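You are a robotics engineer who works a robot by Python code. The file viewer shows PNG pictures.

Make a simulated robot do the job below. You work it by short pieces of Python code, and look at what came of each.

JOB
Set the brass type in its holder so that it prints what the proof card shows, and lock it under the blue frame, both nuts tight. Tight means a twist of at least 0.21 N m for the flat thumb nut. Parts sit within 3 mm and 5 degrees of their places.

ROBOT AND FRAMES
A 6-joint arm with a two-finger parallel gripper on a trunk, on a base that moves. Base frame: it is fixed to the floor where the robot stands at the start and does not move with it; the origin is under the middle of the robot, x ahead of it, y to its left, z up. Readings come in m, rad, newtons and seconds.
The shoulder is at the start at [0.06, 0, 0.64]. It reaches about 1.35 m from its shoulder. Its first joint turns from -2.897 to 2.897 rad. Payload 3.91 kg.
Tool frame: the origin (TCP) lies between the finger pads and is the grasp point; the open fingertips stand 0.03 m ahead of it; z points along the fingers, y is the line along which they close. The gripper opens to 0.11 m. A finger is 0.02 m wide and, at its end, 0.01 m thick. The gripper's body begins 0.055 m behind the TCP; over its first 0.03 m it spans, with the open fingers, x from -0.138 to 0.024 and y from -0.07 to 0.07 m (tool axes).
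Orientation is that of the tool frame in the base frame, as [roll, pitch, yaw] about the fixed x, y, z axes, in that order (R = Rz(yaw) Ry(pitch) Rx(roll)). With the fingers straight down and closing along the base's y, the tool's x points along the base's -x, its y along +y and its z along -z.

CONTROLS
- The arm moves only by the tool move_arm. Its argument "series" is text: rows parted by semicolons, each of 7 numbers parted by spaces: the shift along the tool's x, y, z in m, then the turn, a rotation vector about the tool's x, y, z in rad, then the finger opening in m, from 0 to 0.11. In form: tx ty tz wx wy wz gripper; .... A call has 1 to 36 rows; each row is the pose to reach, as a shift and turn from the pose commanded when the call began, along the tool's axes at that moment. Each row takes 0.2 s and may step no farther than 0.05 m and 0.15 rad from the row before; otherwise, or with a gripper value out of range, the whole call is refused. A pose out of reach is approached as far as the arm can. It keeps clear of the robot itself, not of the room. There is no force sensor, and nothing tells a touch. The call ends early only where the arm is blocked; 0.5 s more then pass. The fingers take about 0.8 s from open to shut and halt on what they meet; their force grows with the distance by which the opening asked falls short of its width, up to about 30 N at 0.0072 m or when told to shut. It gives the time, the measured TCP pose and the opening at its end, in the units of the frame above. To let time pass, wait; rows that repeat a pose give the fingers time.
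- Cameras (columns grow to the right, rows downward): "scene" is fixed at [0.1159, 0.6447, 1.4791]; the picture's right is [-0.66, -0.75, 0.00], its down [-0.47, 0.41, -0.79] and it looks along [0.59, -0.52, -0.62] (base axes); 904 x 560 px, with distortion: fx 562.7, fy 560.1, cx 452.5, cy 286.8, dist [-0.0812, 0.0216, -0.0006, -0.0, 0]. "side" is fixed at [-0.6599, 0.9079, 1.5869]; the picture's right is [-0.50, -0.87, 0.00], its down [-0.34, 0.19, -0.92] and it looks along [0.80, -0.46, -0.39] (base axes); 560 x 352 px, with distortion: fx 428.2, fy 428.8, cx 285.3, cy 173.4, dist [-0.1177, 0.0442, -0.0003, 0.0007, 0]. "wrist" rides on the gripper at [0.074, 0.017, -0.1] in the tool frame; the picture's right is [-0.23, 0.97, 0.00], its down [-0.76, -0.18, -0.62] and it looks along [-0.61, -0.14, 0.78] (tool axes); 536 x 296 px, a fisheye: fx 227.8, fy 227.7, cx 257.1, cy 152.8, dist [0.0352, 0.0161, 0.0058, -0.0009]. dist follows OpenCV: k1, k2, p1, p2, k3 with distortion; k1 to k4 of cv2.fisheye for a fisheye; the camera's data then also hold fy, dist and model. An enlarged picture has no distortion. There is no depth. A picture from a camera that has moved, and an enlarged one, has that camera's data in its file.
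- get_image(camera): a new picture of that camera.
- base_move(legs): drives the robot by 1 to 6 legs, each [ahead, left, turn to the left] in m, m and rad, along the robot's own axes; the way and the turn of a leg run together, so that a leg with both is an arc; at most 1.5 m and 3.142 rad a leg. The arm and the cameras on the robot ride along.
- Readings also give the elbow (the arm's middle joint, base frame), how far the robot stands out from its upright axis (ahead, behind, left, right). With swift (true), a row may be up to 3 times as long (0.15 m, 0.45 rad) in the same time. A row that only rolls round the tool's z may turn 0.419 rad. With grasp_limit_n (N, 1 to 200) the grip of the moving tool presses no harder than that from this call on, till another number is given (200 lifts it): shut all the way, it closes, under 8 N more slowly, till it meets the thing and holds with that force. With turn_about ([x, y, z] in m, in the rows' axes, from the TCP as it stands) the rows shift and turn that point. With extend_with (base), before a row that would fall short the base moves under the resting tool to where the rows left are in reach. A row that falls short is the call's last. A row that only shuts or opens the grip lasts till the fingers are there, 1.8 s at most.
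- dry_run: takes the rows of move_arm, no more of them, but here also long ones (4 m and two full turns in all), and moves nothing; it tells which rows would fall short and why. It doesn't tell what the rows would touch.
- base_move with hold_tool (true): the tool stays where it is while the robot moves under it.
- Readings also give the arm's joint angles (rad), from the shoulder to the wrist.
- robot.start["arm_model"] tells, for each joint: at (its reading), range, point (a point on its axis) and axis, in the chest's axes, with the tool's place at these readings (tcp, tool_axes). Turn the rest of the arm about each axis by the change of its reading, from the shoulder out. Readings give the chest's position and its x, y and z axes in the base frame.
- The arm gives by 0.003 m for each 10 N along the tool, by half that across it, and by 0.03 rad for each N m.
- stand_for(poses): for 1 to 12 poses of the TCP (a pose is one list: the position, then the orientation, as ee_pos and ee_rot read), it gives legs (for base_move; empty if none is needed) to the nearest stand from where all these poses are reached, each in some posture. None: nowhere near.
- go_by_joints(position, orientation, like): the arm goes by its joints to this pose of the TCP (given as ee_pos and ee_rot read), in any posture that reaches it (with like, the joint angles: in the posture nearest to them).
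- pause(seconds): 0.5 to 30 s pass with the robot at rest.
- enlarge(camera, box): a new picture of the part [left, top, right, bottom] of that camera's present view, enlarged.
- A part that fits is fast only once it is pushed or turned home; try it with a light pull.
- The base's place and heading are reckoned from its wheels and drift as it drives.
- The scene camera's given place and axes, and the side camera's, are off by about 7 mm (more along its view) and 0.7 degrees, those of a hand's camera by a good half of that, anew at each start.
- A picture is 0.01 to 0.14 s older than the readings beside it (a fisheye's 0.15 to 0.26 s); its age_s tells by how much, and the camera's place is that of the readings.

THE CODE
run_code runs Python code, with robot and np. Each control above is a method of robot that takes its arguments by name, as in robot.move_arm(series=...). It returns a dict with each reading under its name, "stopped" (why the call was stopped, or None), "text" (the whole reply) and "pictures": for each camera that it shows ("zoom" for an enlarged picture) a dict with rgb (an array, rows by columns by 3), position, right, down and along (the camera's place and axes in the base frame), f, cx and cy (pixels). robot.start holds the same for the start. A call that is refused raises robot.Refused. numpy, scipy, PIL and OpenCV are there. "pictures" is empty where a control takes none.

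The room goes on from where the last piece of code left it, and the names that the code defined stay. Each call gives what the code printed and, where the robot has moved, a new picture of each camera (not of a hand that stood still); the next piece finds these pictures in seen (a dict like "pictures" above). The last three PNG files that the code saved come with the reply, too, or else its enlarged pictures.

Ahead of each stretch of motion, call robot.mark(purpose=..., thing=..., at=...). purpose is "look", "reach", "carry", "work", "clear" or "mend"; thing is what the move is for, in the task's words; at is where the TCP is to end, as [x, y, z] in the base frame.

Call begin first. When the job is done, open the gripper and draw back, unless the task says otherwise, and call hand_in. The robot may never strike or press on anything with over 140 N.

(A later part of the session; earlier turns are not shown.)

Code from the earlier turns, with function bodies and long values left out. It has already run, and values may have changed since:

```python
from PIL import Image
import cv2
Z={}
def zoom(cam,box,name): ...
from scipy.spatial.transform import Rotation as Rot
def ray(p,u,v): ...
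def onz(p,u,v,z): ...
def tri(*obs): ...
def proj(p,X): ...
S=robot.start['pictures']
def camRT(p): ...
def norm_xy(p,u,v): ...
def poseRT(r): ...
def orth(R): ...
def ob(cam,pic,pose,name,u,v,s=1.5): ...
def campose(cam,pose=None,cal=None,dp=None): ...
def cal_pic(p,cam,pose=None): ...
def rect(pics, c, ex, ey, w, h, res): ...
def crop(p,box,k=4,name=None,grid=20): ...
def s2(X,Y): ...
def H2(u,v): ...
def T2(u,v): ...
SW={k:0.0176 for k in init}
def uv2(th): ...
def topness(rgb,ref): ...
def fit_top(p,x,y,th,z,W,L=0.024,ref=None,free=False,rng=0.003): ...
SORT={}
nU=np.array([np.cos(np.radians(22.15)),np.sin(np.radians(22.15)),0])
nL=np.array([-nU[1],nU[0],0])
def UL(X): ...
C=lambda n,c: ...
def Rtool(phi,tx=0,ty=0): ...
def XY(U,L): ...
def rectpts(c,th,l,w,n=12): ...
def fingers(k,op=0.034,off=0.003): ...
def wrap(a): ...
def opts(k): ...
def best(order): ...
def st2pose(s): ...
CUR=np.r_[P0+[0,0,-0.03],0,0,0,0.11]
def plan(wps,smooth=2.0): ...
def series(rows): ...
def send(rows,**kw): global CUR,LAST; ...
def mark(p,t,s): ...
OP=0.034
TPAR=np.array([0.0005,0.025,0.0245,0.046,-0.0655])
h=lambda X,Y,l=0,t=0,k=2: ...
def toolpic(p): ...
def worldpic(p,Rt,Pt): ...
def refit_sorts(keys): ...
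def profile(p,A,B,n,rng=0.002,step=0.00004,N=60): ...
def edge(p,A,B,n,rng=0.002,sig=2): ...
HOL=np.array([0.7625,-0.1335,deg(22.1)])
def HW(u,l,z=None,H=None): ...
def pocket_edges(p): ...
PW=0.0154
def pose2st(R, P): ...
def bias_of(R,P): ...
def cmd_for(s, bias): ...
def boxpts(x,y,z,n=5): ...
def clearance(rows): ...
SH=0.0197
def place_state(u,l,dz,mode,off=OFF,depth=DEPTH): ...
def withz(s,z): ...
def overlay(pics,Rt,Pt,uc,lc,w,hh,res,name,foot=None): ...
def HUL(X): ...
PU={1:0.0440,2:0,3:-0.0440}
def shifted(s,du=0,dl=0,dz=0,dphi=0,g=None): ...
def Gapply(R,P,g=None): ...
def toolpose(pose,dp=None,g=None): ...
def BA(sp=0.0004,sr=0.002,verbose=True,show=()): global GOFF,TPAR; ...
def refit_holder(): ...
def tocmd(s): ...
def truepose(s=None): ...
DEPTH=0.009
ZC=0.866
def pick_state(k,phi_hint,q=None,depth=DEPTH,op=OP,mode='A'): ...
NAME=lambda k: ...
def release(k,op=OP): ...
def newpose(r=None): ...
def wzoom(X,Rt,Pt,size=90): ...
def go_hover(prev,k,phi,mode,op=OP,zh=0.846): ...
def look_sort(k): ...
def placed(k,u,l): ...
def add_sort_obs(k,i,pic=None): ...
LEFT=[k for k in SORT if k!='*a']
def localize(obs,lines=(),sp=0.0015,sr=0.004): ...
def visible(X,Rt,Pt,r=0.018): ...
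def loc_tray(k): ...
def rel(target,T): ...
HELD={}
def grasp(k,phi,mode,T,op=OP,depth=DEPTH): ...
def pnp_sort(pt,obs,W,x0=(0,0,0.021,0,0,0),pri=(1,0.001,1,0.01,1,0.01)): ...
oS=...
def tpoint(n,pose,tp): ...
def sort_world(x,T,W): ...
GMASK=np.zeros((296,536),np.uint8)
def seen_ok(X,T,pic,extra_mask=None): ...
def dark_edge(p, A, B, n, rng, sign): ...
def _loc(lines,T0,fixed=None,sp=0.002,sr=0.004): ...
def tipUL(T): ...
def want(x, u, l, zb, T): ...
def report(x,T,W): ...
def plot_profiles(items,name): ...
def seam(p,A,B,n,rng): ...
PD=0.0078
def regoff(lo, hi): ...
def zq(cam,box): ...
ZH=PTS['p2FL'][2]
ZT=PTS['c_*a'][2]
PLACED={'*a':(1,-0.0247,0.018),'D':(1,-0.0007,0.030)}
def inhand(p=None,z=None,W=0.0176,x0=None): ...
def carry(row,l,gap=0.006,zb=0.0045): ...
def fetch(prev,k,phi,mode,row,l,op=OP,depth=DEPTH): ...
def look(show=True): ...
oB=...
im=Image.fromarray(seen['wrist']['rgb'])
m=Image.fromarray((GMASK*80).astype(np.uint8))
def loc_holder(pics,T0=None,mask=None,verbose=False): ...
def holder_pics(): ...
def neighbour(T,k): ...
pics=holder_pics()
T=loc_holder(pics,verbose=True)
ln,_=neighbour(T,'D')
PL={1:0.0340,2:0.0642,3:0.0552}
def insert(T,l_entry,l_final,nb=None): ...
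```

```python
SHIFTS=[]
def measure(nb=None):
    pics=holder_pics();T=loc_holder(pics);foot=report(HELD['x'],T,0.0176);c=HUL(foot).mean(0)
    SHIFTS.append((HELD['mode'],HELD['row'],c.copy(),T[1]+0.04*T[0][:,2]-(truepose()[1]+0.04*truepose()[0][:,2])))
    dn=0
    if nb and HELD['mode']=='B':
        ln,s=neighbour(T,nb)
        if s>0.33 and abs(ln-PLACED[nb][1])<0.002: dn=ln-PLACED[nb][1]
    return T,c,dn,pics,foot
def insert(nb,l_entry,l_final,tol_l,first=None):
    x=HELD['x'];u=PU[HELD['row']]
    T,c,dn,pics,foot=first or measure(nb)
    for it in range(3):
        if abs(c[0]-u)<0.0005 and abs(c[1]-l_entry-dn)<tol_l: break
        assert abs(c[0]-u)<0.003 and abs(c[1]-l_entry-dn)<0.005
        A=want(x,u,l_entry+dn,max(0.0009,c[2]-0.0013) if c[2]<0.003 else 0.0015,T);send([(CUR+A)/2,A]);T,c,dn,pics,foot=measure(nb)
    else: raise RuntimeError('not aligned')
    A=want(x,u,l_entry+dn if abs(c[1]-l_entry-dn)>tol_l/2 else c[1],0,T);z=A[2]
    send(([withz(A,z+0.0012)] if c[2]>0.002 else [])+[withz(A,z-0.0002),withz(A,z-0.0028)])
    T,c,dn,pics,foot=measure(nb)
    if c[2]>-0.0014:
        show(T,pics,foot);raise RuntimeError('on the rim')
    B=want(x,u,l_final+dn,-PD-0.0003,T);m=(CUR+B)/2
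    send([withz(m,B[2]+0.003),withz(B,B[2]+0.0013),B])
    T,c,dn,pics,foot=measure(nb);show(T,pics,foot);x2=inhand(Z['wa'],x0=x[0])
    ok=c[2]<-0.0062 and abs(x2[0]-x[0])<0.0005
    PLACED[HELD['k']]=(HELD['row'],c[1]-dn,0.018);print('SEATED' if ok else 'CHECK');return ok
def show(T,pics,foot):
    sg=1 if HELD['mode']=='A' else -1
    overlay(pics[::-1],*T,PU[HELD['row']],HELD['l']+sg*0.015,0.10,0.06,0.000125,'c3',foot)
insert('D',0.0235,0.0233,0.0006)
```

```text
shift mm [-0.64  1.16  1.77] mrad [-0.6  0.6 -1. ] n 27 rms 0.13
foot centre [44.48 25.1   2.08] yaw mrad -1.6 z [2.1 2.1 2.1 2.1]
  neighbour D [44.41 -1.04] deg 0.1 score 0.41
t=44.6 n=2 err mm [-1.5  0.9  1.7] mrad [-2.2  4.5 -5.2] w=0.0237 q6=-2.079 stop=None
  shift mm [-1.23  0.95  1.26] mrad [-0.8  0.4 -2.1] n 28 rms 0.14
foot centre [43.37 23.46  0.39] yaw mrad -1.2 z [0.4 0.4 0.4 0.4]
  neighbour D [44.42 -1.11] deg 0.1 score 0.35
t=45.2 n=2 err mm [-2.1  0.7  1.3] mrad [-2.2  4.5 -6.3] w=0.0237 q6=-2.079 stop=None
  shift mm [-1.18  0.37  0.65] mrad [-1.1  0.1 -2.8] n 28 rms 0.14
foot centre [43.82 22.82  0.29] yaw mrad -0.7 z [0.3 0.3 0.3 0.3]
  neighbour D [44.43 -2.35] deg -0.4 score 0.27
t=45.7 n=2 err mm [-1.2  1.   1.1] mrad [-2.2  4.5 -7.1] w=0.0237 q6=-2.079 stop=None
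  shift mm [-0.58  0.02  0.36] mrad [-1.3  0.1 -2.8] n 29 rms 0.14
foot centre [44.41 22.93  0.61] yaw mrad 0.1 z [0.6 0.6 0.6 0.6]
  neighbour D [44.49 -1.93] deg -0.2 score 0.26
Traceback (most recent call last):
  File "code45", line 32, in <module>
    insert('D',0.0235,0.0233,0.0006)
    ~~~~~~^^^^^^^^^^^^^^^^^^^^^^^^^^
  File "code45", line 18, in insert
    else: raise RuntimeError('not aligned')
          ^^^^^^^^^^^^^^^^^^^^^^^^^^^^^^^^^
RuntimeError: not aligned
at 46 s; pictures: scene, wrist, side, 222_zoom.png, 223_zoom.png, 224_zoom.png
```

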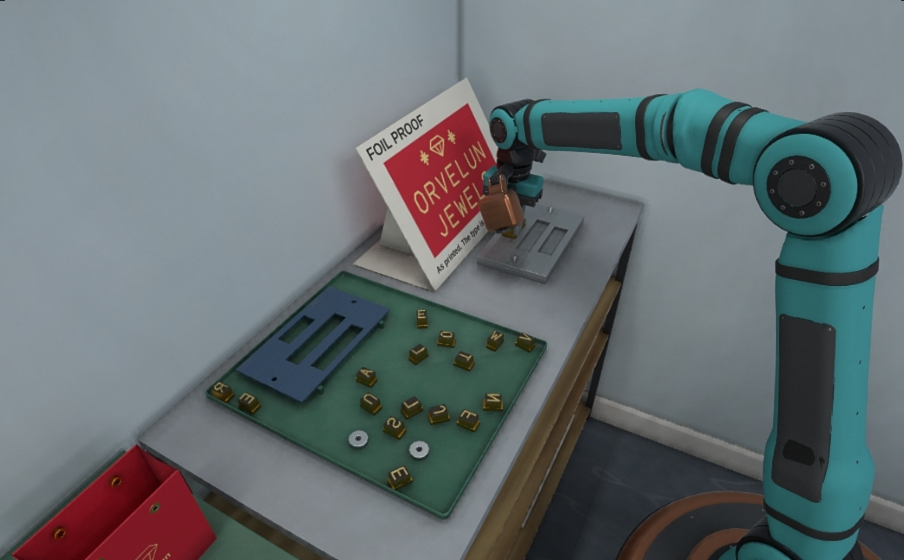

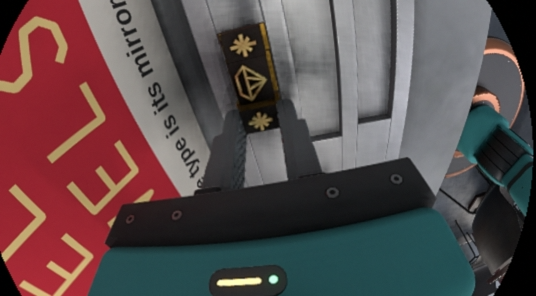

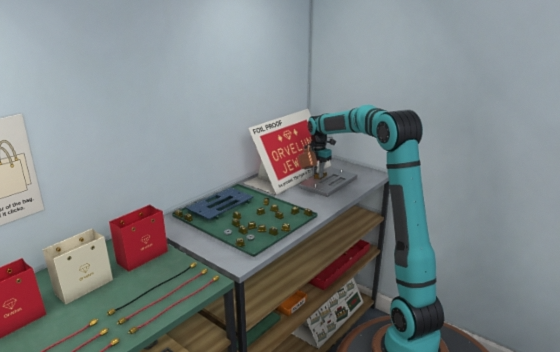

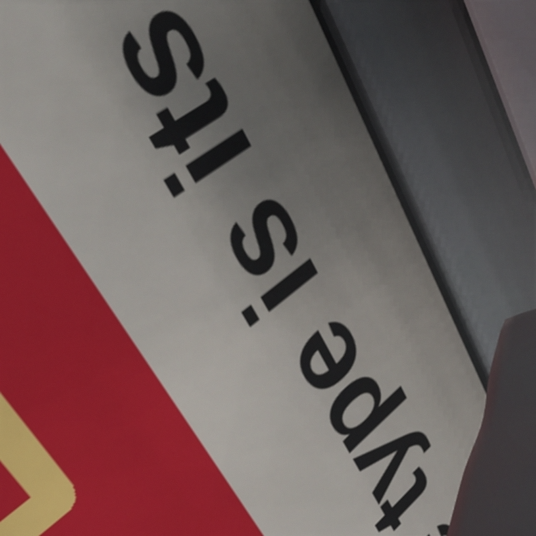

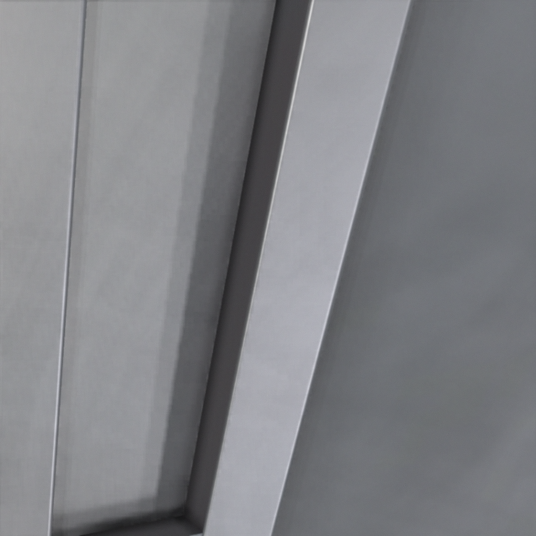

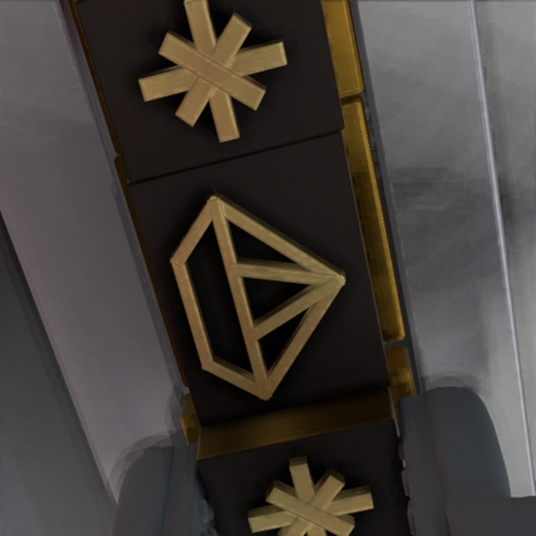

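```python
def descend(T,c,dn,nb,l_entry,l_final):
    x=HELD['x'];u=PU[HELD['row']]
    A=want(x,u,l_entry+dn,0,T);z=A[2]
    send(([withz(A,z+0.0014)] if c[2]>0.002 else [])+[withz(A,z-0.0002),withz(A,z-0.0028)])
    for it in range(3):
        T,c,dn,pics,foot=measure(nb if it else None)
        if c[2]<-0.0012: break
        print('on the rim');A=want(x,u-0.4*(c[0]-u),l_entry+dn,0,T);A[2]=CUR[2];mark('mend',NAME(HELD['k']),A);send([A,A])
    else:
        show(T,pics,foot);raise RuntimeError('on the rim')
    B=want(x,u,l_final,-PD-0.0003,T);m=(CUR+B)/2
    if it: mark('carry',NAME(HELD['k']),B)
    send([withz(m,B[2]+0.003),withz(B,B[2]+0.0013),B])
    T,c,dn,pics,foot=measure();show(T,pics,foot);x2=inhand(Z['wa'],x0=x[0])
    ok=c[2]<-0.0062 and abs(x2[0]-x[0])<0.0005
    PLACED[HELD['k']]=(HELD['row'],c[1],0.018);print('SEATED' if ok else 'CHECK');return ok
T,c,dn,pics,foot=measure()
descend(T,c,0,None,0.0235,0.0235)
```

```text
shift mm [-0.58  0.02  0.36] mrad [-1.3  0.1 -2.8] n 29 rms 0.14
foot centre [44.41 22.93  0.61] yaw mrad 0.1 z [0.6 0.6 0.6 0.6]
t=46.5 n=2 err mm [-2.2  1.1  1.6] mrad [-1.3  4.9  2. ] w=0.0237 q6=-2.087 stop=None
  shift mm [-0.37  0.18  2.41] mrad [-0.2  1.2  2.4] n 28 rms 0.15
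foot centre [44.24 23.62 -0.75] yaw mrad 5.1 z [-0.7 -0.8 -0.8 -0.7]
on the rim
t=47.1 n=2 err mm [-0.6  0.6 -0.1] mrad [-2.   6.7 -1.9] w=0.0237 q6=-2.077 stop=None
  shift mm [-0.4  -0.02  1.28] mrad [0.8 1.  5.8] n 27 rms 0.15
foot centre [43.83 23.36 -1.88] yaw mrad 3.5 z [-1.9 -1.9 -1.9 -1.9]
t=47.9 n=3 err mm [-0.8  2.2  1.2] mrad [-2.   6.7  1.6] w=0.0237 q6=-2.075 stop=None
  shift mm [0.07 0.11 2.83] mrad [0.1 1.4 2.9] n 25 rms 0.14
foot centre [44.43 23.44 -6.55] yaw mrad -2.9 z [-6.5 -6.6 -6.6 -6.5]
  in hand x [3.06 3.06] far [-0.18 -0.22] shoulder,bottom -0.68 -0.6
SEATED
at 48 s; pictures: scene, wrist, side, c3.png
```

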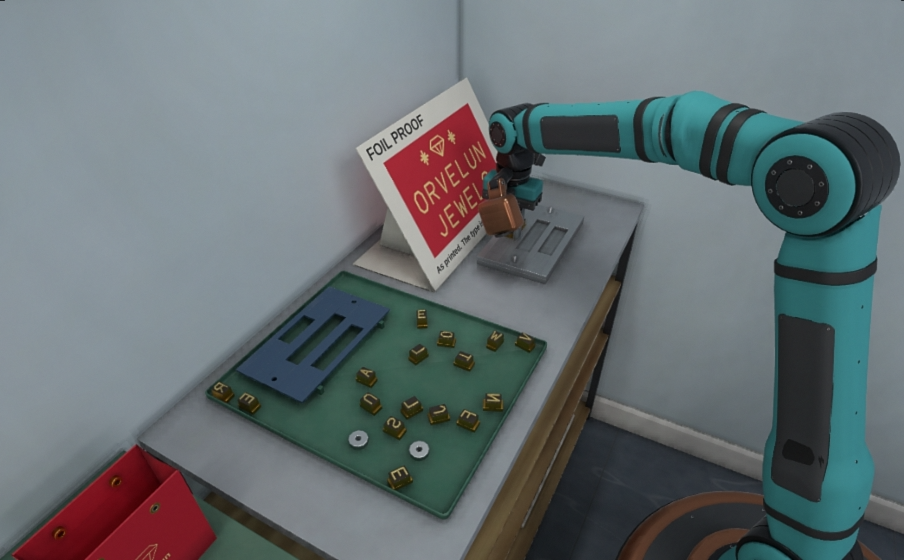

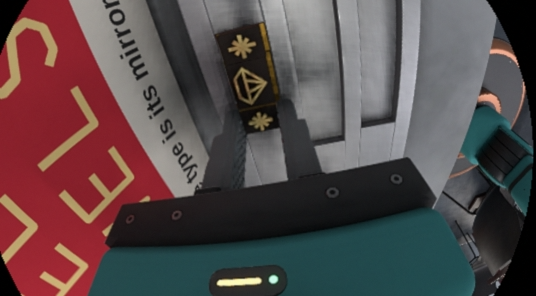

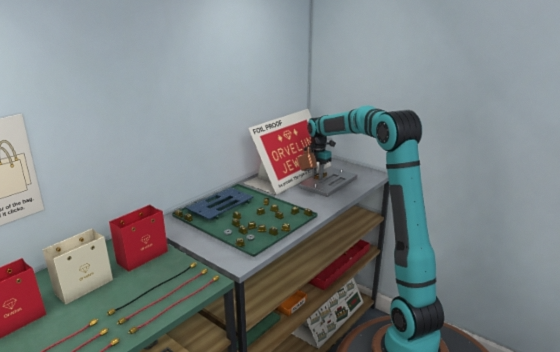

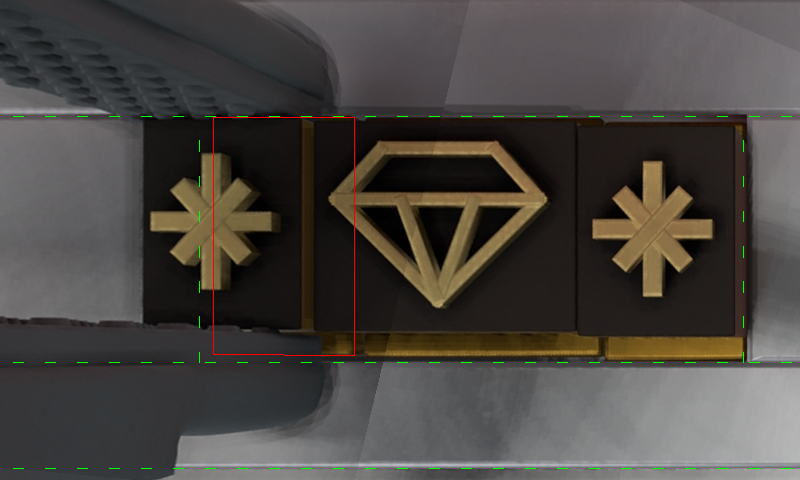

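```python
def slot(row,i): return -PL[row]+0.009+0.018*i
def fetch(prev,k,phi,mode,row,l,op=OP,depth=DEPTH):
    go_hover(prev,k,phi,mode,op);T=loc_tray(k);grasp(k,phi,mode,T,op,depth);HELD['x']=inhand();carry(row,l,0.004,0.003)
    m=measure();show(m[0],m[3],m[4]);return m
M=fetch('*b','O',128,'B',2,slot(2,0))
```

```text
t=48.5 n=1 err mm [-0.7  2.4  0.8] mrad [4.4 1.6 0.6] w=0.0334 q6=-2.082 stop=None
13 {'card': 35, 'back': 225, 'right': 203}
t=51.6 n=13 err mm [-0.3  3.3  3.4] mrad [-0.7  4.2 -5. ] w=0.0334 q6=-1.885 stop=None
  O [-0.2 -1.2 12.5] 0.66;  E2 [-0.8 -0.9  4.6] 0.66;  W [ 0.9 -1.2 -3.2] 0.67;  V [ 1.  -1.1 17.7] 0.63;  loc mrad/mm [-0.48  0.72 -5.41  0.48  0.8   1.17] res [ 0.2 -0.4 -0.6 -0.1  0.7  1.1 -0.5 -0.1]
t=53.9 n=7 err mm [-0.3  2.2  1.7] mrad [ 3.7 -1.4 -1.4] w=0.0233 q6=-1.895 stop=None
  in hand x [3.86 3.9 ] far [-0.46 -0.38] shoulder,bottom 0.41 -0.0
17 0 {'card': 77, 'back': 247, 'right': 130}
t=57.5 n=17 err mm [-1.5  2.   1.8] mrad [-4.6  2.4  5.8] w=0.0233 q6=-2.199 stop=None
  shift mm [0.53 0.45 3.06] mrad [-1.1 -0.6  4. ] n 28 rms 0.13
foot centre [  0.58 -51.03   6.07] yaw mrad 1.0 z [6.1 6.1 6.1 6.1]
at 58 s; pictures: scene, wrist, side, c3.png
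```

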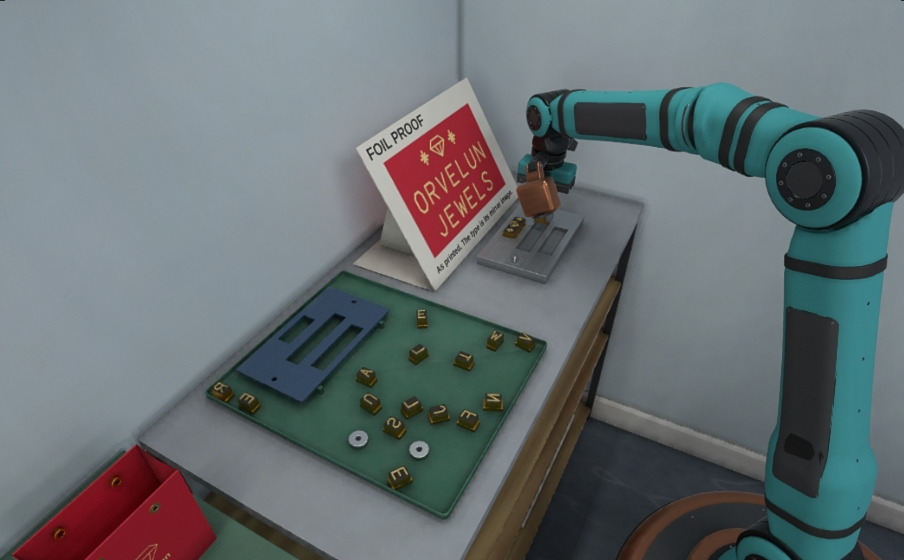

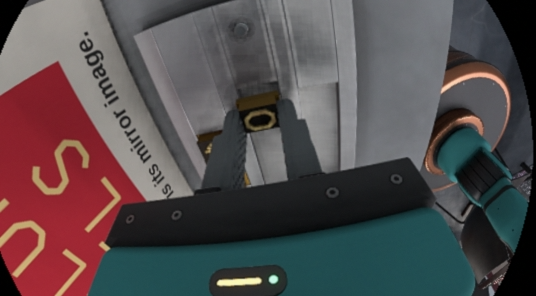

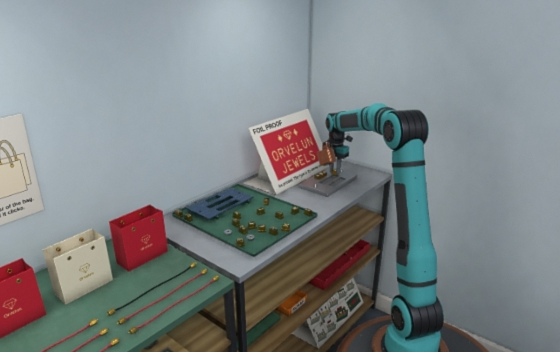

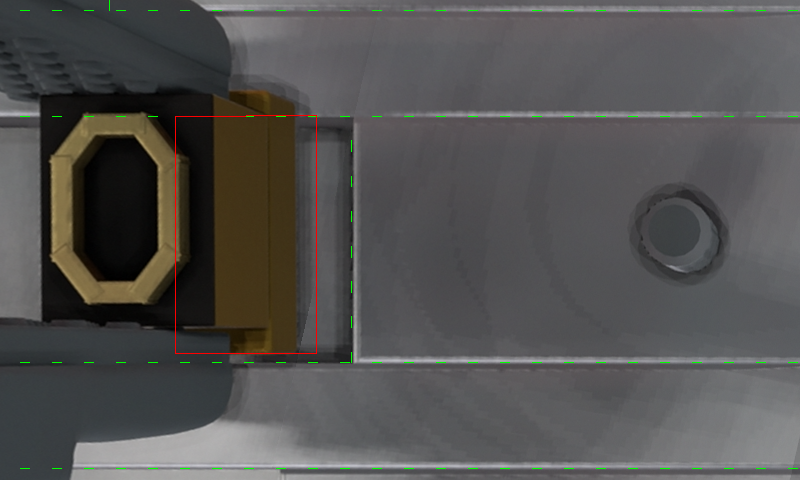

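```python
def put(M,l_entry,l_final,nb=None):
    x=HELD['x'];u=PU[HELD['row']];T,c,dn=M[:3]
    def zfix(): return SHIFTS[-1][3][2]-0.0015
    A=want(x,u,l_entry+dn,0,T);z=A[2]+zfix();top=CUR[2]-z
    rows=[withz((CUR+3*A)/4,z+top*0.8),withz(A,z+max(top*0.5,0.0017)),withz(A,z+0.0003),withz(A,z-0.0012),withz(A,z-0.0032)]
    send(rows)
    for it in range(3):
        T,c,_,pics,foot=measure()
        if c[2]<-0.0014: break
        print('on the rim');A=want(x,u-0.5*(c[0]-u),l_entry+dn,0,T);A[2]=CUR[2];mark('mend',NAME(HELD['k']),A);send([(A+CUR)/2,A,A])
    else:
        show(T,pics,foot);raise RuntimeError('on the rim')
    B=want(x,u,l_final+dn,-PD-0.0002,T);B[2]+=zfix() if it==0 else 0;m=(CUR+B)/2
    if it: mark('carry',NAME(HELD['k']),B)
    send([withz(m,B[2]+0.003),withz(B,B[2]+0.0014),B])
    T,c,_,pics,foot=measure();show(T,pics,foot);x2=inhand(Z['wa'],x0=x[0])
    ok=c[2]<-0.0058 and abs(x2[0]-x[0])<0.0006
    PLACED[HELD['k']]=(HELD['row'],HELD['l'],0.018);print('SEATED' if ok else 'CHECK');return ok
put(M,slot(2,0)+0.0025,slot(2,0)-0.0006)
```

```text
t=58.8 n=5 err mm [-0.5  0.7  1. ] mrad [-3.1  4.1 -3.2] w=0.0233 q6=-2.194 stop=None
  shift mm [ 0.2  -0.13  2.79] mrad [-1.4 -0.1 -2.3] n 28 rms 0.1
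foot centre [ -0.58 -53.13  -1.91] yaw mrad -6.3 z [-1.9 -1.9 -1.9 -1.9]
t=59.7 n=3 err mm [-2.4  1.9  2. ] mrad [-2.   1.3  0.5] w=0.0233 q6=-2.204 stop=None
  shift mm [-0.42  0.03  1.63] mrad [-0.5 -0.1  0.8] n 22 rms 0.1
foot centre [ -0.51 -55.4   -7.87] yaw mrad 3.1 z [-7.9 -7.9 -7.9 -7.9]
  in hand x [3.72 3.8 ] far [-0.34 -0.24] shoulder,bottom 0.16 -0.85
SEATED
at 60 s; pictures: scene, wrist, side, c3.png
```

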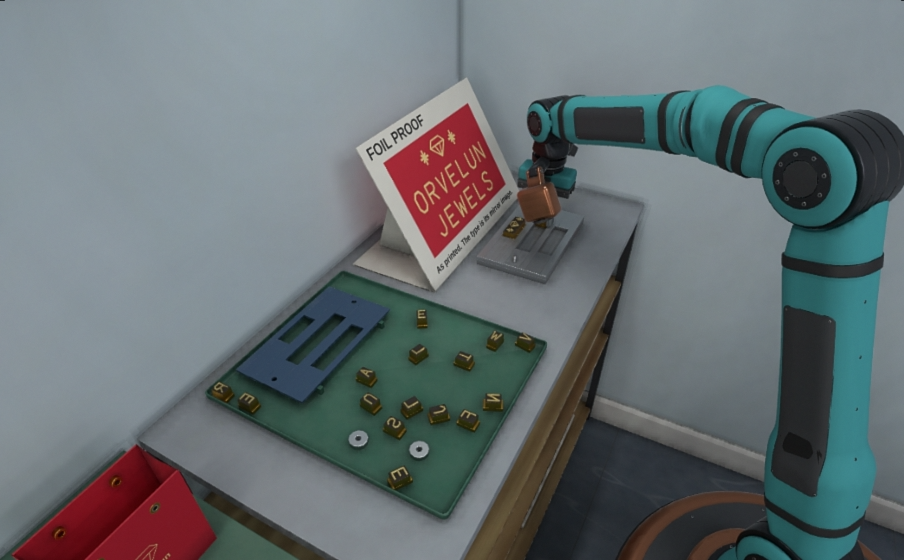

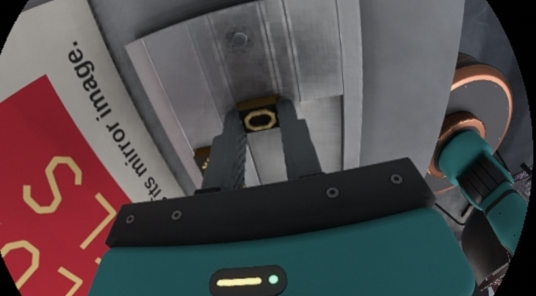

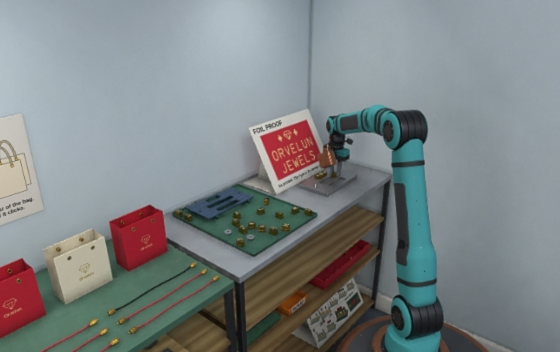

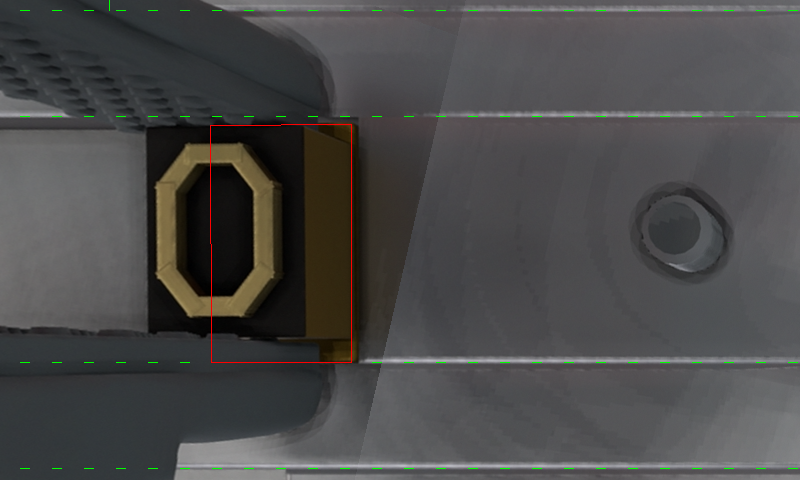

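```python
pR=cal_pic(zq('scene',[160,350,310,444]),'scene');Z['pR']=pR
crop(pR,[200,130,660,430],2,'c1',50)
pF=cal_pic(zq('scene',[340,445,490,539]),'scene');crop(pF,[250,80,850,480],2,'c2',50)
p=cal_pic(Z['wall1'],'scene');print([UL(onz(p,*q,0.8005)).round(4) for q in [(203,433),(690,10)]])
p5=worldpic(Z['h5c'],*toolpose(5));print([UL(onz(p5,*h(*q),0.8005)).round(4) for q in [(1070,455),(792,1070)]])
p5=worldpic(Z['h5d'],*toolpose(5))
rays=[ray(C('wall3','scene'),199,60),ray(C('wall4','side'),190,60),ray(p5,*h(895,1040))]
A=[];b=[]
for o,d in rays: n=np.array([-d[1],d[0]]);n/=np.linalg.norm(n);A.append(n);b.append(n@o[:2])
X=np.linalg.lstsq(np.array(A),np.array(b),rcond=None)[0];print('corner',UL(X),np.array(A)@X-b,{k:UL(SORT[k][:2]) for k in('R','E1','E3','V')})
im=rect([pR],np.r_[SORT['R'][:2],0.8135],-nL,-nU,0.08,0.08,0.0001);Image.fromarray(im).save('c3.png')
```

```text
[array([0.9875, 0.3337]), array([0.9857, 0.0758])]
[array([ 0.9843, -0.0361]), array([ 0.9804, -0.2045])]
corner [ 0.983 -0.714] [-0.0002  0.0001  0.0001] {'R': array([0.9288, 0.2134]), 'E1': array([0.8772, 0.2104]), 'E3': array([0.6072, 0.2141]), 'V': array([ 0.5539, -0.1047])}
at 60 s; pictures: c1.png, c2.png, c3.png
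```

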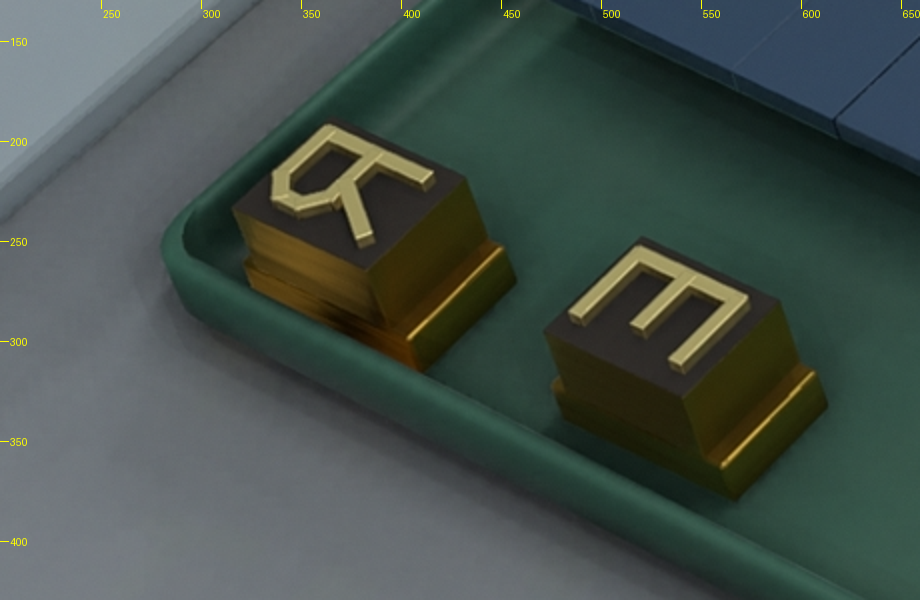

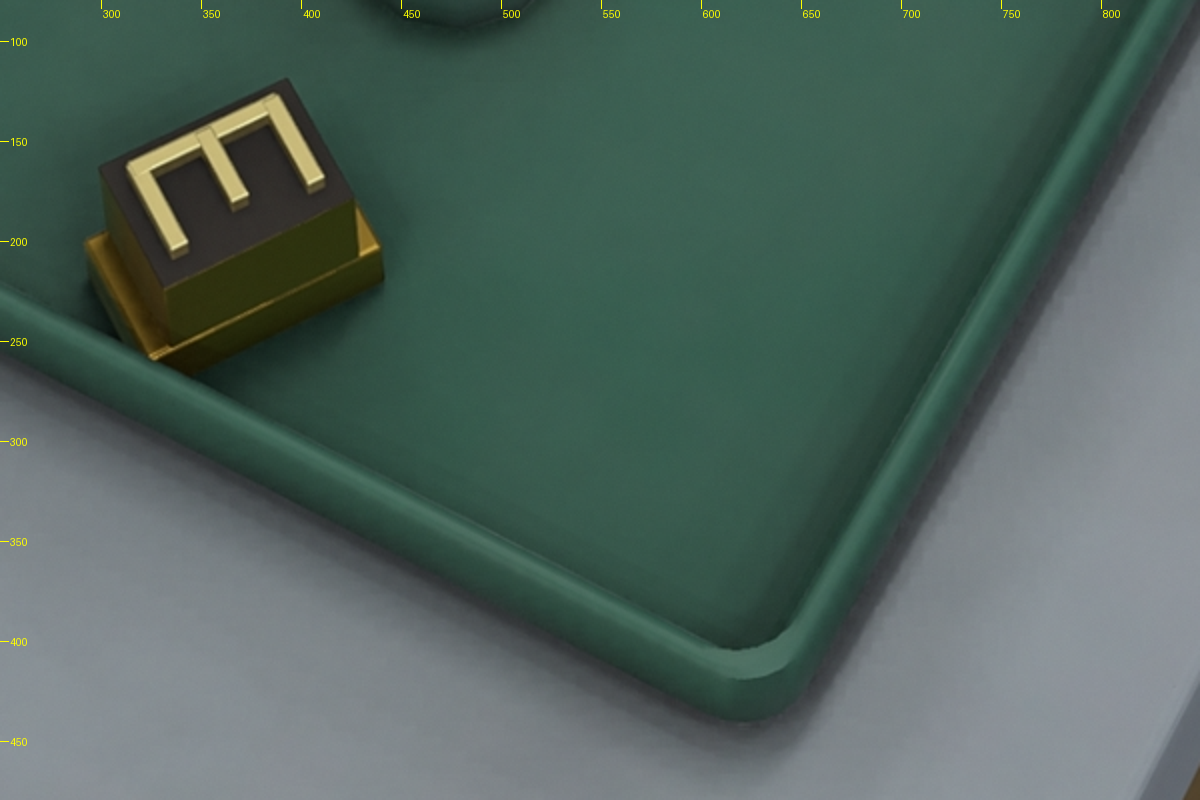

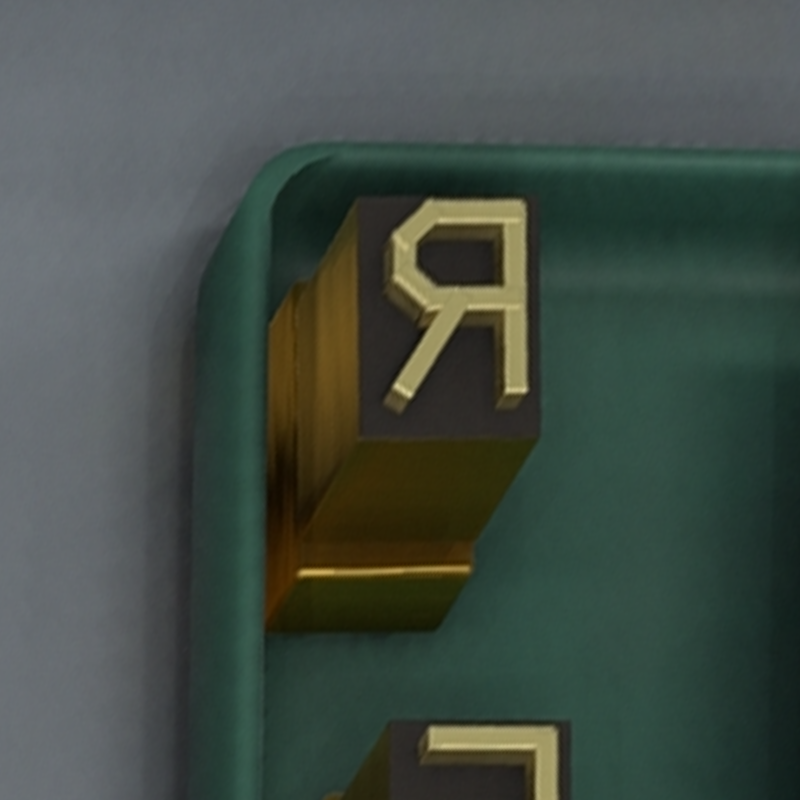

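```python
def route(A,B,pre,post,need=18):
    best=None
    for du in (0,0.02,0.04,0.06,0.08,0.1,0.13,0.16):
        for fr in (0.5,0.4,0.6):
            M=A+(B-A)*fr;M[:3]-=nU*du
            if du:
                t=np.linspace(0,1,7)[1:-1];Cc=2*M-(A+B)/2 if fr==0.5 else M+(M-(A+B)/2)
                mid=[]
                for q in t:
                    s=A+(B-A)*q;s[:3]=((1-q)**2*A+2*q*(1-q)*Cc+q*q*B)[:3];mid.append((s,0.045))
            else: mid=[]
            rows=plan(pre+mid+[(B,0.045)]+post,2);c=clearance(np.vstack([rows,(rows[1:]+rows[:-1])/2]))
            if c['card']>=need: print(len(rows),'rows, bow',du,c);return rows,c
            if not du: break
    raise RuntimeError(c)
def go_hover(prev,k,phi,mode,op=OP,zh=0.846,G=None,back=15):
    G=tocmd(pick_state(k,phi,mode=mode,op=op)) if G is None else G
    Hv=G.copy();Hv[:3]-=Rtool(*G[3:6])[:,2]*(zh-G[2]);B=withz(Hv,ZC);B[:3]-=Rtool(*G[3:6])[:,2]*0.02*np.array([1,1,0])
    if back<15: B[:3]-=nU*0.015
    s=CUR.copy();s[6]=OP
    mark('clear',NAME(prev),withz(s,ZC));send([s])
    A=withz(CUR,ZC);rows,c=route(A,B,[(A,0.022)],[(Hv,0.016)]);assert c['back']>=back and c['right']>20
    mark('reach',NAME(k),G);send(rows)
def carry(row,l,gap=0.004,zb=0.003):
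    k,mode=HELD['k'],HELD['mode'];HELD.update(row=row,l=l);x=HELD['x']
    Hv=tocmd(place_state(PU[row],l+gap,zb,mode,off=-x[0] if mode=='A' else x[0],depth=0.03-x[2]))
    A=CUR.copy();A[:3]-=Rtool(*CUR[3:6])[:,2]*(ZC-CUR[2]);B=withz(Hv,ZC)
    rows,c=route(A,B,[(A,0.022)],[(withz(Hv,0.848),0.014),(Hv,0.007)]);assert c['right']>20 and c['back']>2
    mark('carry',NAME(k),withz(Hv,Hv[2]-zb-PD));send(rows)
OFF=0.0015;GR=pick_state('R',113,mode='B',op=0.032,depth=0.0085);GR[4]=0.105;OFF=0.0035
print(clearance([tocmd(GR)]))
go_hover('O','R',113,'B',G=tocmd(GR),back=5)
T=loc_tray('R');print(pose2st(*T),GR)
Z['a']=zq('wrist',[215,60,305,150]);Z['b']=zq('scene',[110,240,330,420]);Z['c']=zq('side',[120,130,240,230])
for k in 'abc': Image.fromarray(Z[k]['rgb']).save(f'c{k}.png')
```

```text
{'card': 278, 'back': 5, 'right': 801}
t=60.2 n=1 err mm [-2.1  1.2  0.8] mrad [-1.8  3.6  0.5] w=0.0333 q6=-2.206 stop=None
22 rows, bow 0.04 {'card': 24, 'back': 9, 'right': 125}
t=65.8 n=22 err mm [-1.4  2.9  0.4] mrad [ 0.3  1.  -1. ] w=0.0322 q6=-1.3 stop=None
  R [-0.4 -1.7 -2. ] 0.56;  loc mrad/mm [ 0.35 -0.63  0.14  0.37  1.61  0.06] res [-0.1  0. ]
[ 0.7765  0.5495  0.8467  1.9675  0.1057 -0.0001] [0.7792 0.5492 0.8147 1.9674 0.105  0.     0.032 ]
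at 66 s; pictures: scene, wrist, side, ca.png, cb.png, cc.png
```

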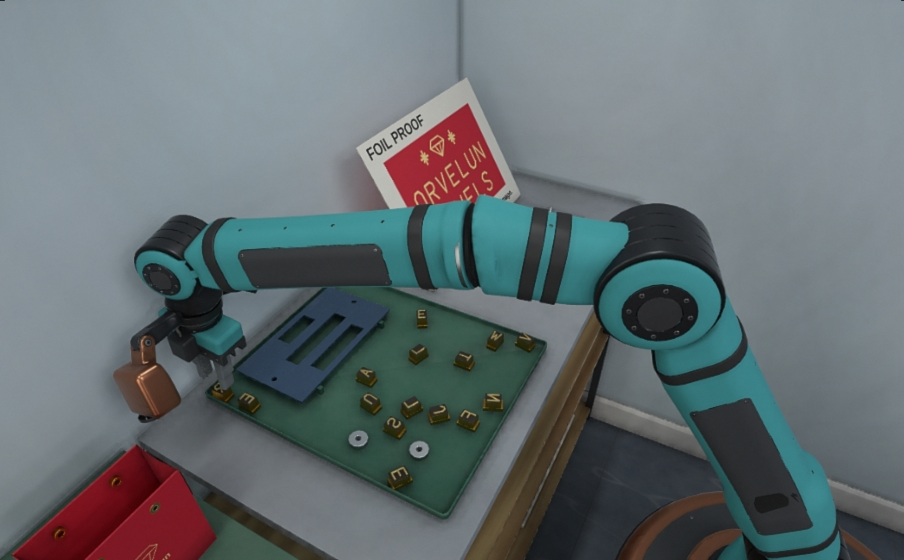

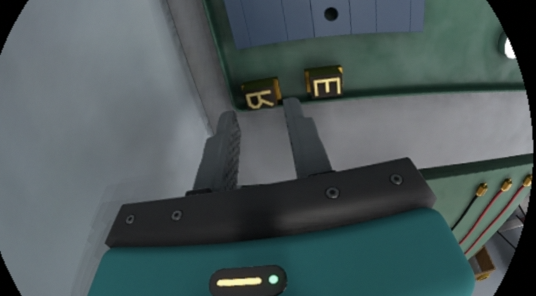

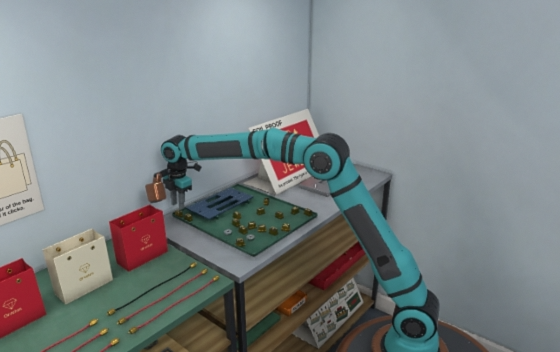

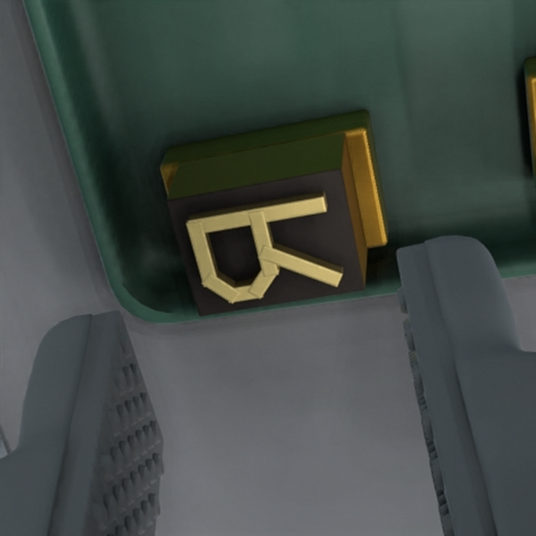

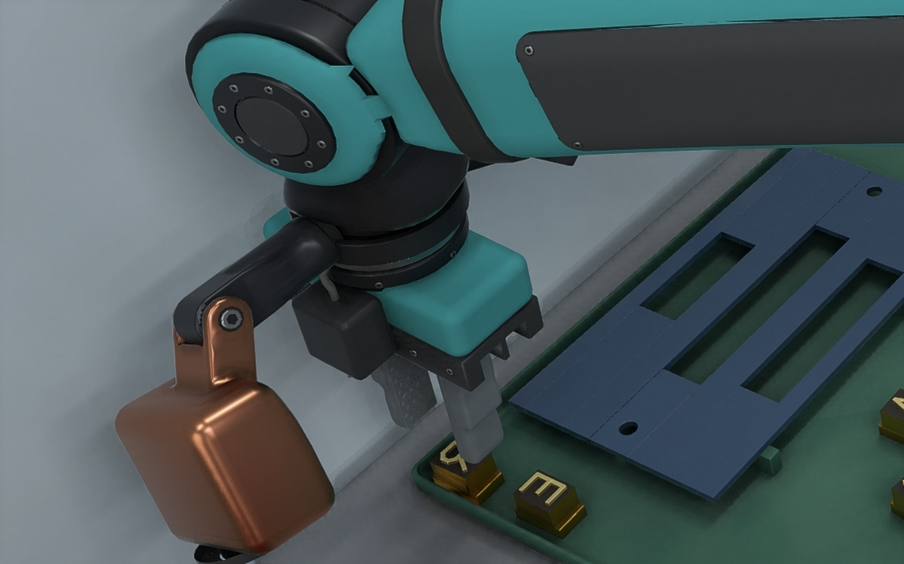

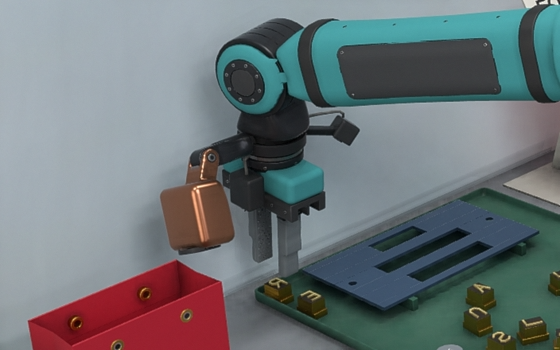

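```python
Xb,e=tri((C('wall1','scene'),199,456),(C('wall2','side'),62,206));print('bag corner',UL(Xb),Xb[2],e)
Xb2,e=tri((C('wall1','scene'),368,556),(C('wall2','side'),139,244));print('bag corner',UL(Xb2),Xb2[2],e)
def visible(X,Rt,Pt,r=0.013):
    pw=worldpic(S['wrist'],Rt,Pt);uv=proj(pw,X+np.array([[r,0,0],[-r,0,0],[0,r,0],[0,-r,0]]))
    u,v=uv.T
    return bool(np.all((u>90)&(u<430)&(v>3)&(v<150)&~((v>97)&(u>190)&(u<335))))
def loc_tray(k,force=()):
    Rt,Pt=truepose();obs=[]
    near=sorted(LEFT,key=lambda j:np.linalg.norm(SORT[j][:2]-SORT[k][:2]))
    for j in near:
        X=np.r_[SORT[j][:2],ZT]
        if j!=k and j not in force and (len(obs)>=4 or not visible(X,Rt,Pt)): continue
        p=wzoom(X,Rt,Pt);pw=worldpic(p,Rt,Pt);q,s=fit_top(pw,*SORT[j],ZT,SW[j],rng=0.004)
        print(' ',j,((q-SORT[j])*1000).round(1),round(s,2),end=';')
        if j==k: Z['last']=p;assert s>0.4
        if s>0.4: obs.append((norm_xy(p,*proj(pw,np.r_[q[:2],ZT])[0]),X,0.0001 if j==k else 0.0002))
    return localize(obs)
T=loc_tray('R',['E1'])
ps=cal_pic(Z['b'],'scene');print([proj(ps,T[1]+T[0]@tpoint(n,0,TPAR))[0].round(1) for n in('sb3','sb4')])
crop(Z['b'],[350,300,550,500],4,'c1',20)
```

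```text
bag corner [0.838  0.3894] 0.9537789376805292 [0.0003, 0.0003]
bag corner [0.7696 0.3901] 0.9533238887113014 [0.0001, 0.0001]
  R [-0.4 -1.6 -1.2] 0.58;  E1 [-0.3 -1.5 -2.1] 0.71;  loc mrad/mm [ 0.34 -0.7   0.35  0.34  1.5   0.23] res [-0.1  0.1  0.1 -0.1]
[array([411.7, 353.9]), array([447.9, 372.6])]
at 66 s; pictures: c1.png
```

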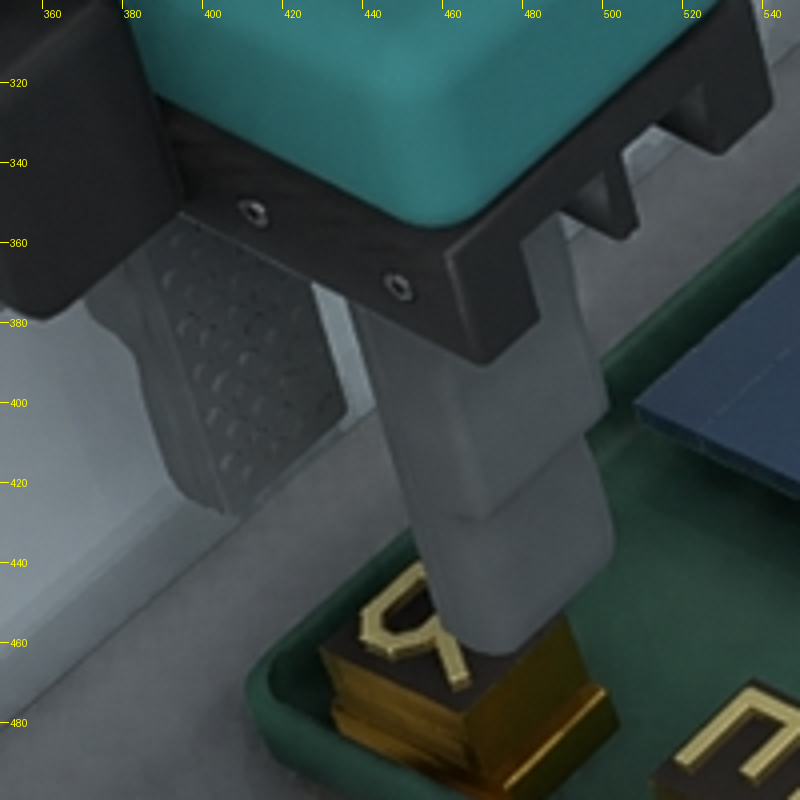

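```python
T=(T[0],T[1]+np.array([0,0,0.0004])-nL*0.0002)
G=rel(GR,T);ax=Rtool(*G[3:6])[:,2];m=G.copy();m[:3]-=ax*0.017
rows=plan([(m,0.012),(G,0.009)],1.5);Gc=G.copy();Gc[6]=0
mark('reach',NAME('R'),G);r=send(list(rows)+[G,Gc])
Z['a']=zq('wrist',[215,70,305,160]);Z['b']=zq('scene',[160,350,310,444])
crop(Z['a'],[0,0,536,536],2,'c1',50);crop(Z['b'],[200,0,660,430],2,'c2',50)
```

```text
t=68.0 n=7 err mm [-2.9  0.1  1.8] mrad [-2.5  5.2 -0.6] w=0.0238 q6=-1.3 stop=None
at 68 s; pictures: scene, wrist, side, c1.png, c2.png
```

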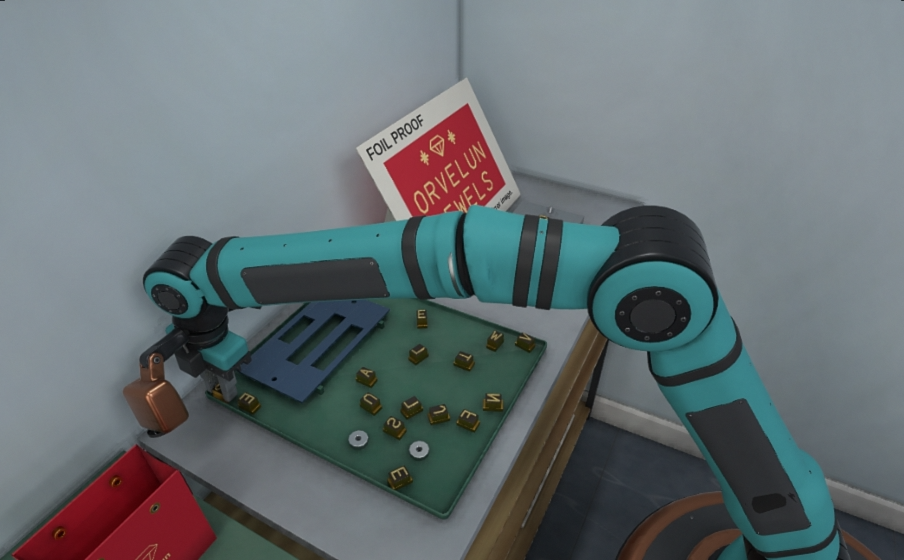

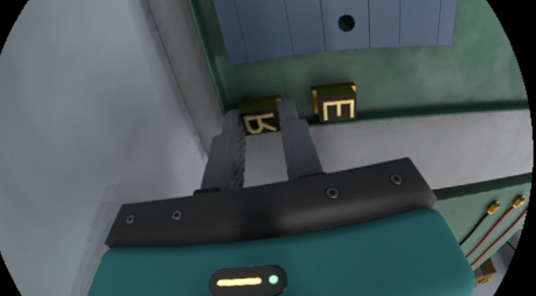

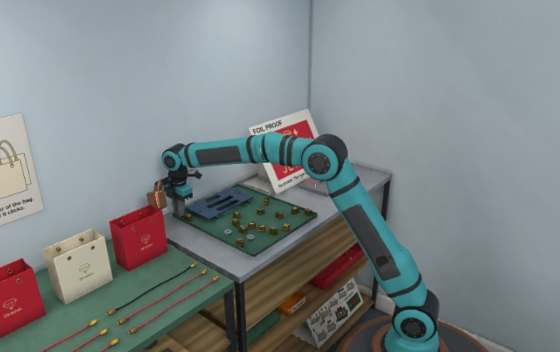

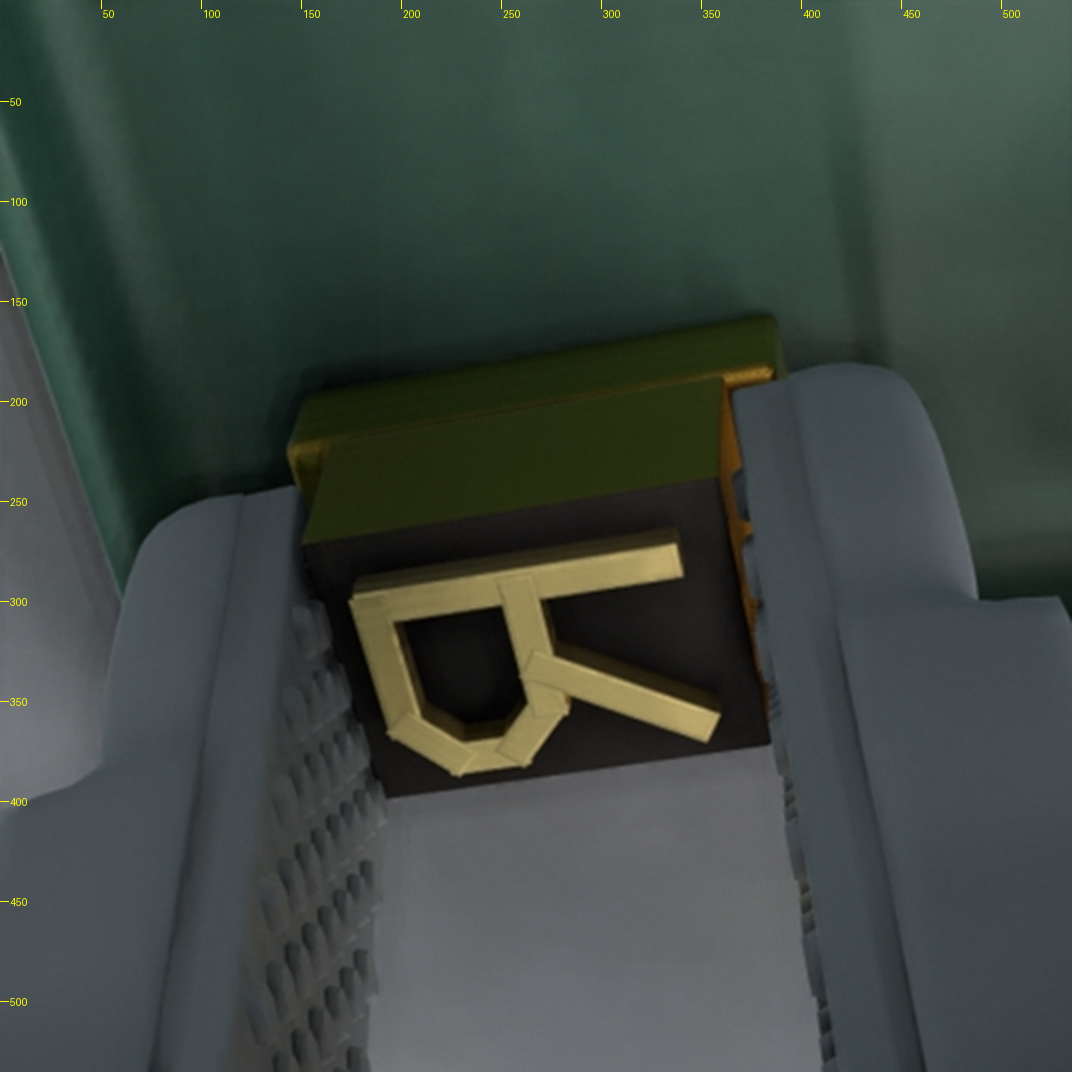

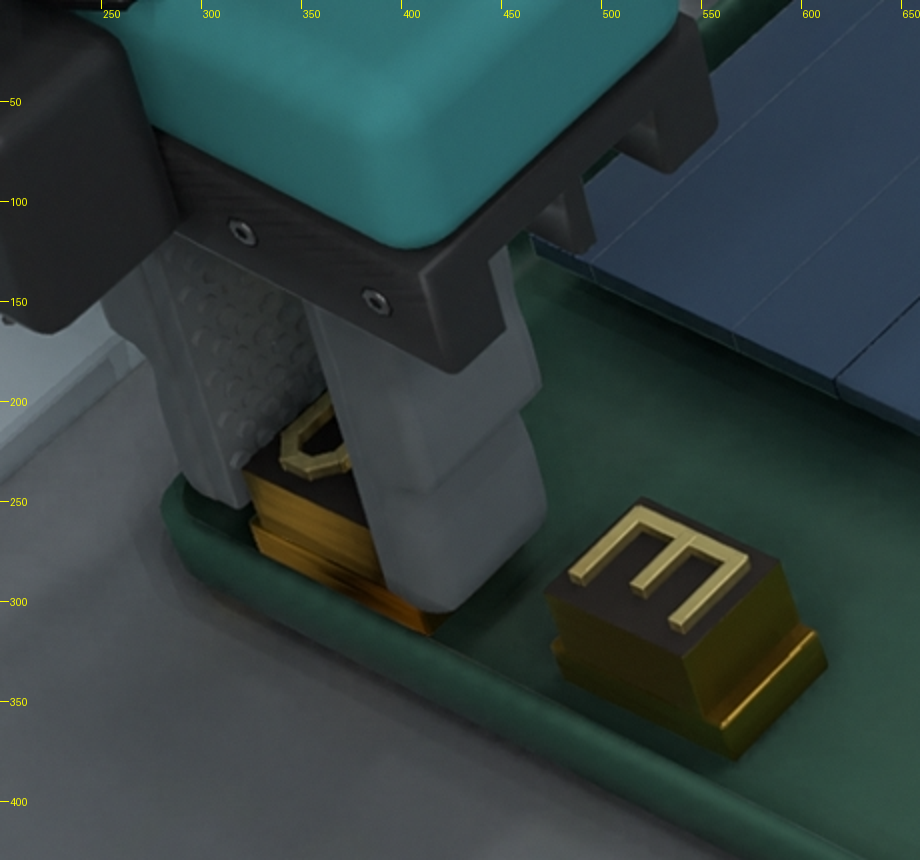

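```python
LEFT.remove('R');HELD.update(k='R',mode='B',depth=0.0085)
oR=[((1,-1,'t'),h(303,545)),((1,1,'t'),h(720,477)),((-1,-1,'t'),h(384,799)),((-1,1,'t'),h(771,744)),((1,-1,'m'),h(330,440)),((1,1,'m'),h(724,377)),((1,-1,'f'),h(287,449)),((1,1,'f'),h(775,367)),((1,-1,'b'),h(303,396)),((1,1,'b'),h(776,312))]
pnp_sort(toolpic(Z['a']),oR,0.0176,pri=(1,1,1,1,1,1))
A=CUR.copy();A[:3]-=Rtool(*CUR[3:6])[:,2]*(ZC-CUR[2]);A[:3]-=nU*0.01
mark('carry',NAME('R'),place_state(0,slot(2,1),-PD,'B'));send(plan([(A,0.02)],1.5))
Z['a']=zq('wrist',[215,70,305,160]);crop(Z['a'],[0,0,536,536],2,'c1',50)
```

```text
pnp [  1.07  -0.37  21.18 -90.75  -5.37   6.99] rms 0.62
t=69.5 n=5 err mm [-0.7  0.3  1.8] mrad [-2.5  5.2 -0.6] w=0.0239 q6=-1.299 stop=None
at 69 s; pictures: scene, wrist, side, c1.png
```

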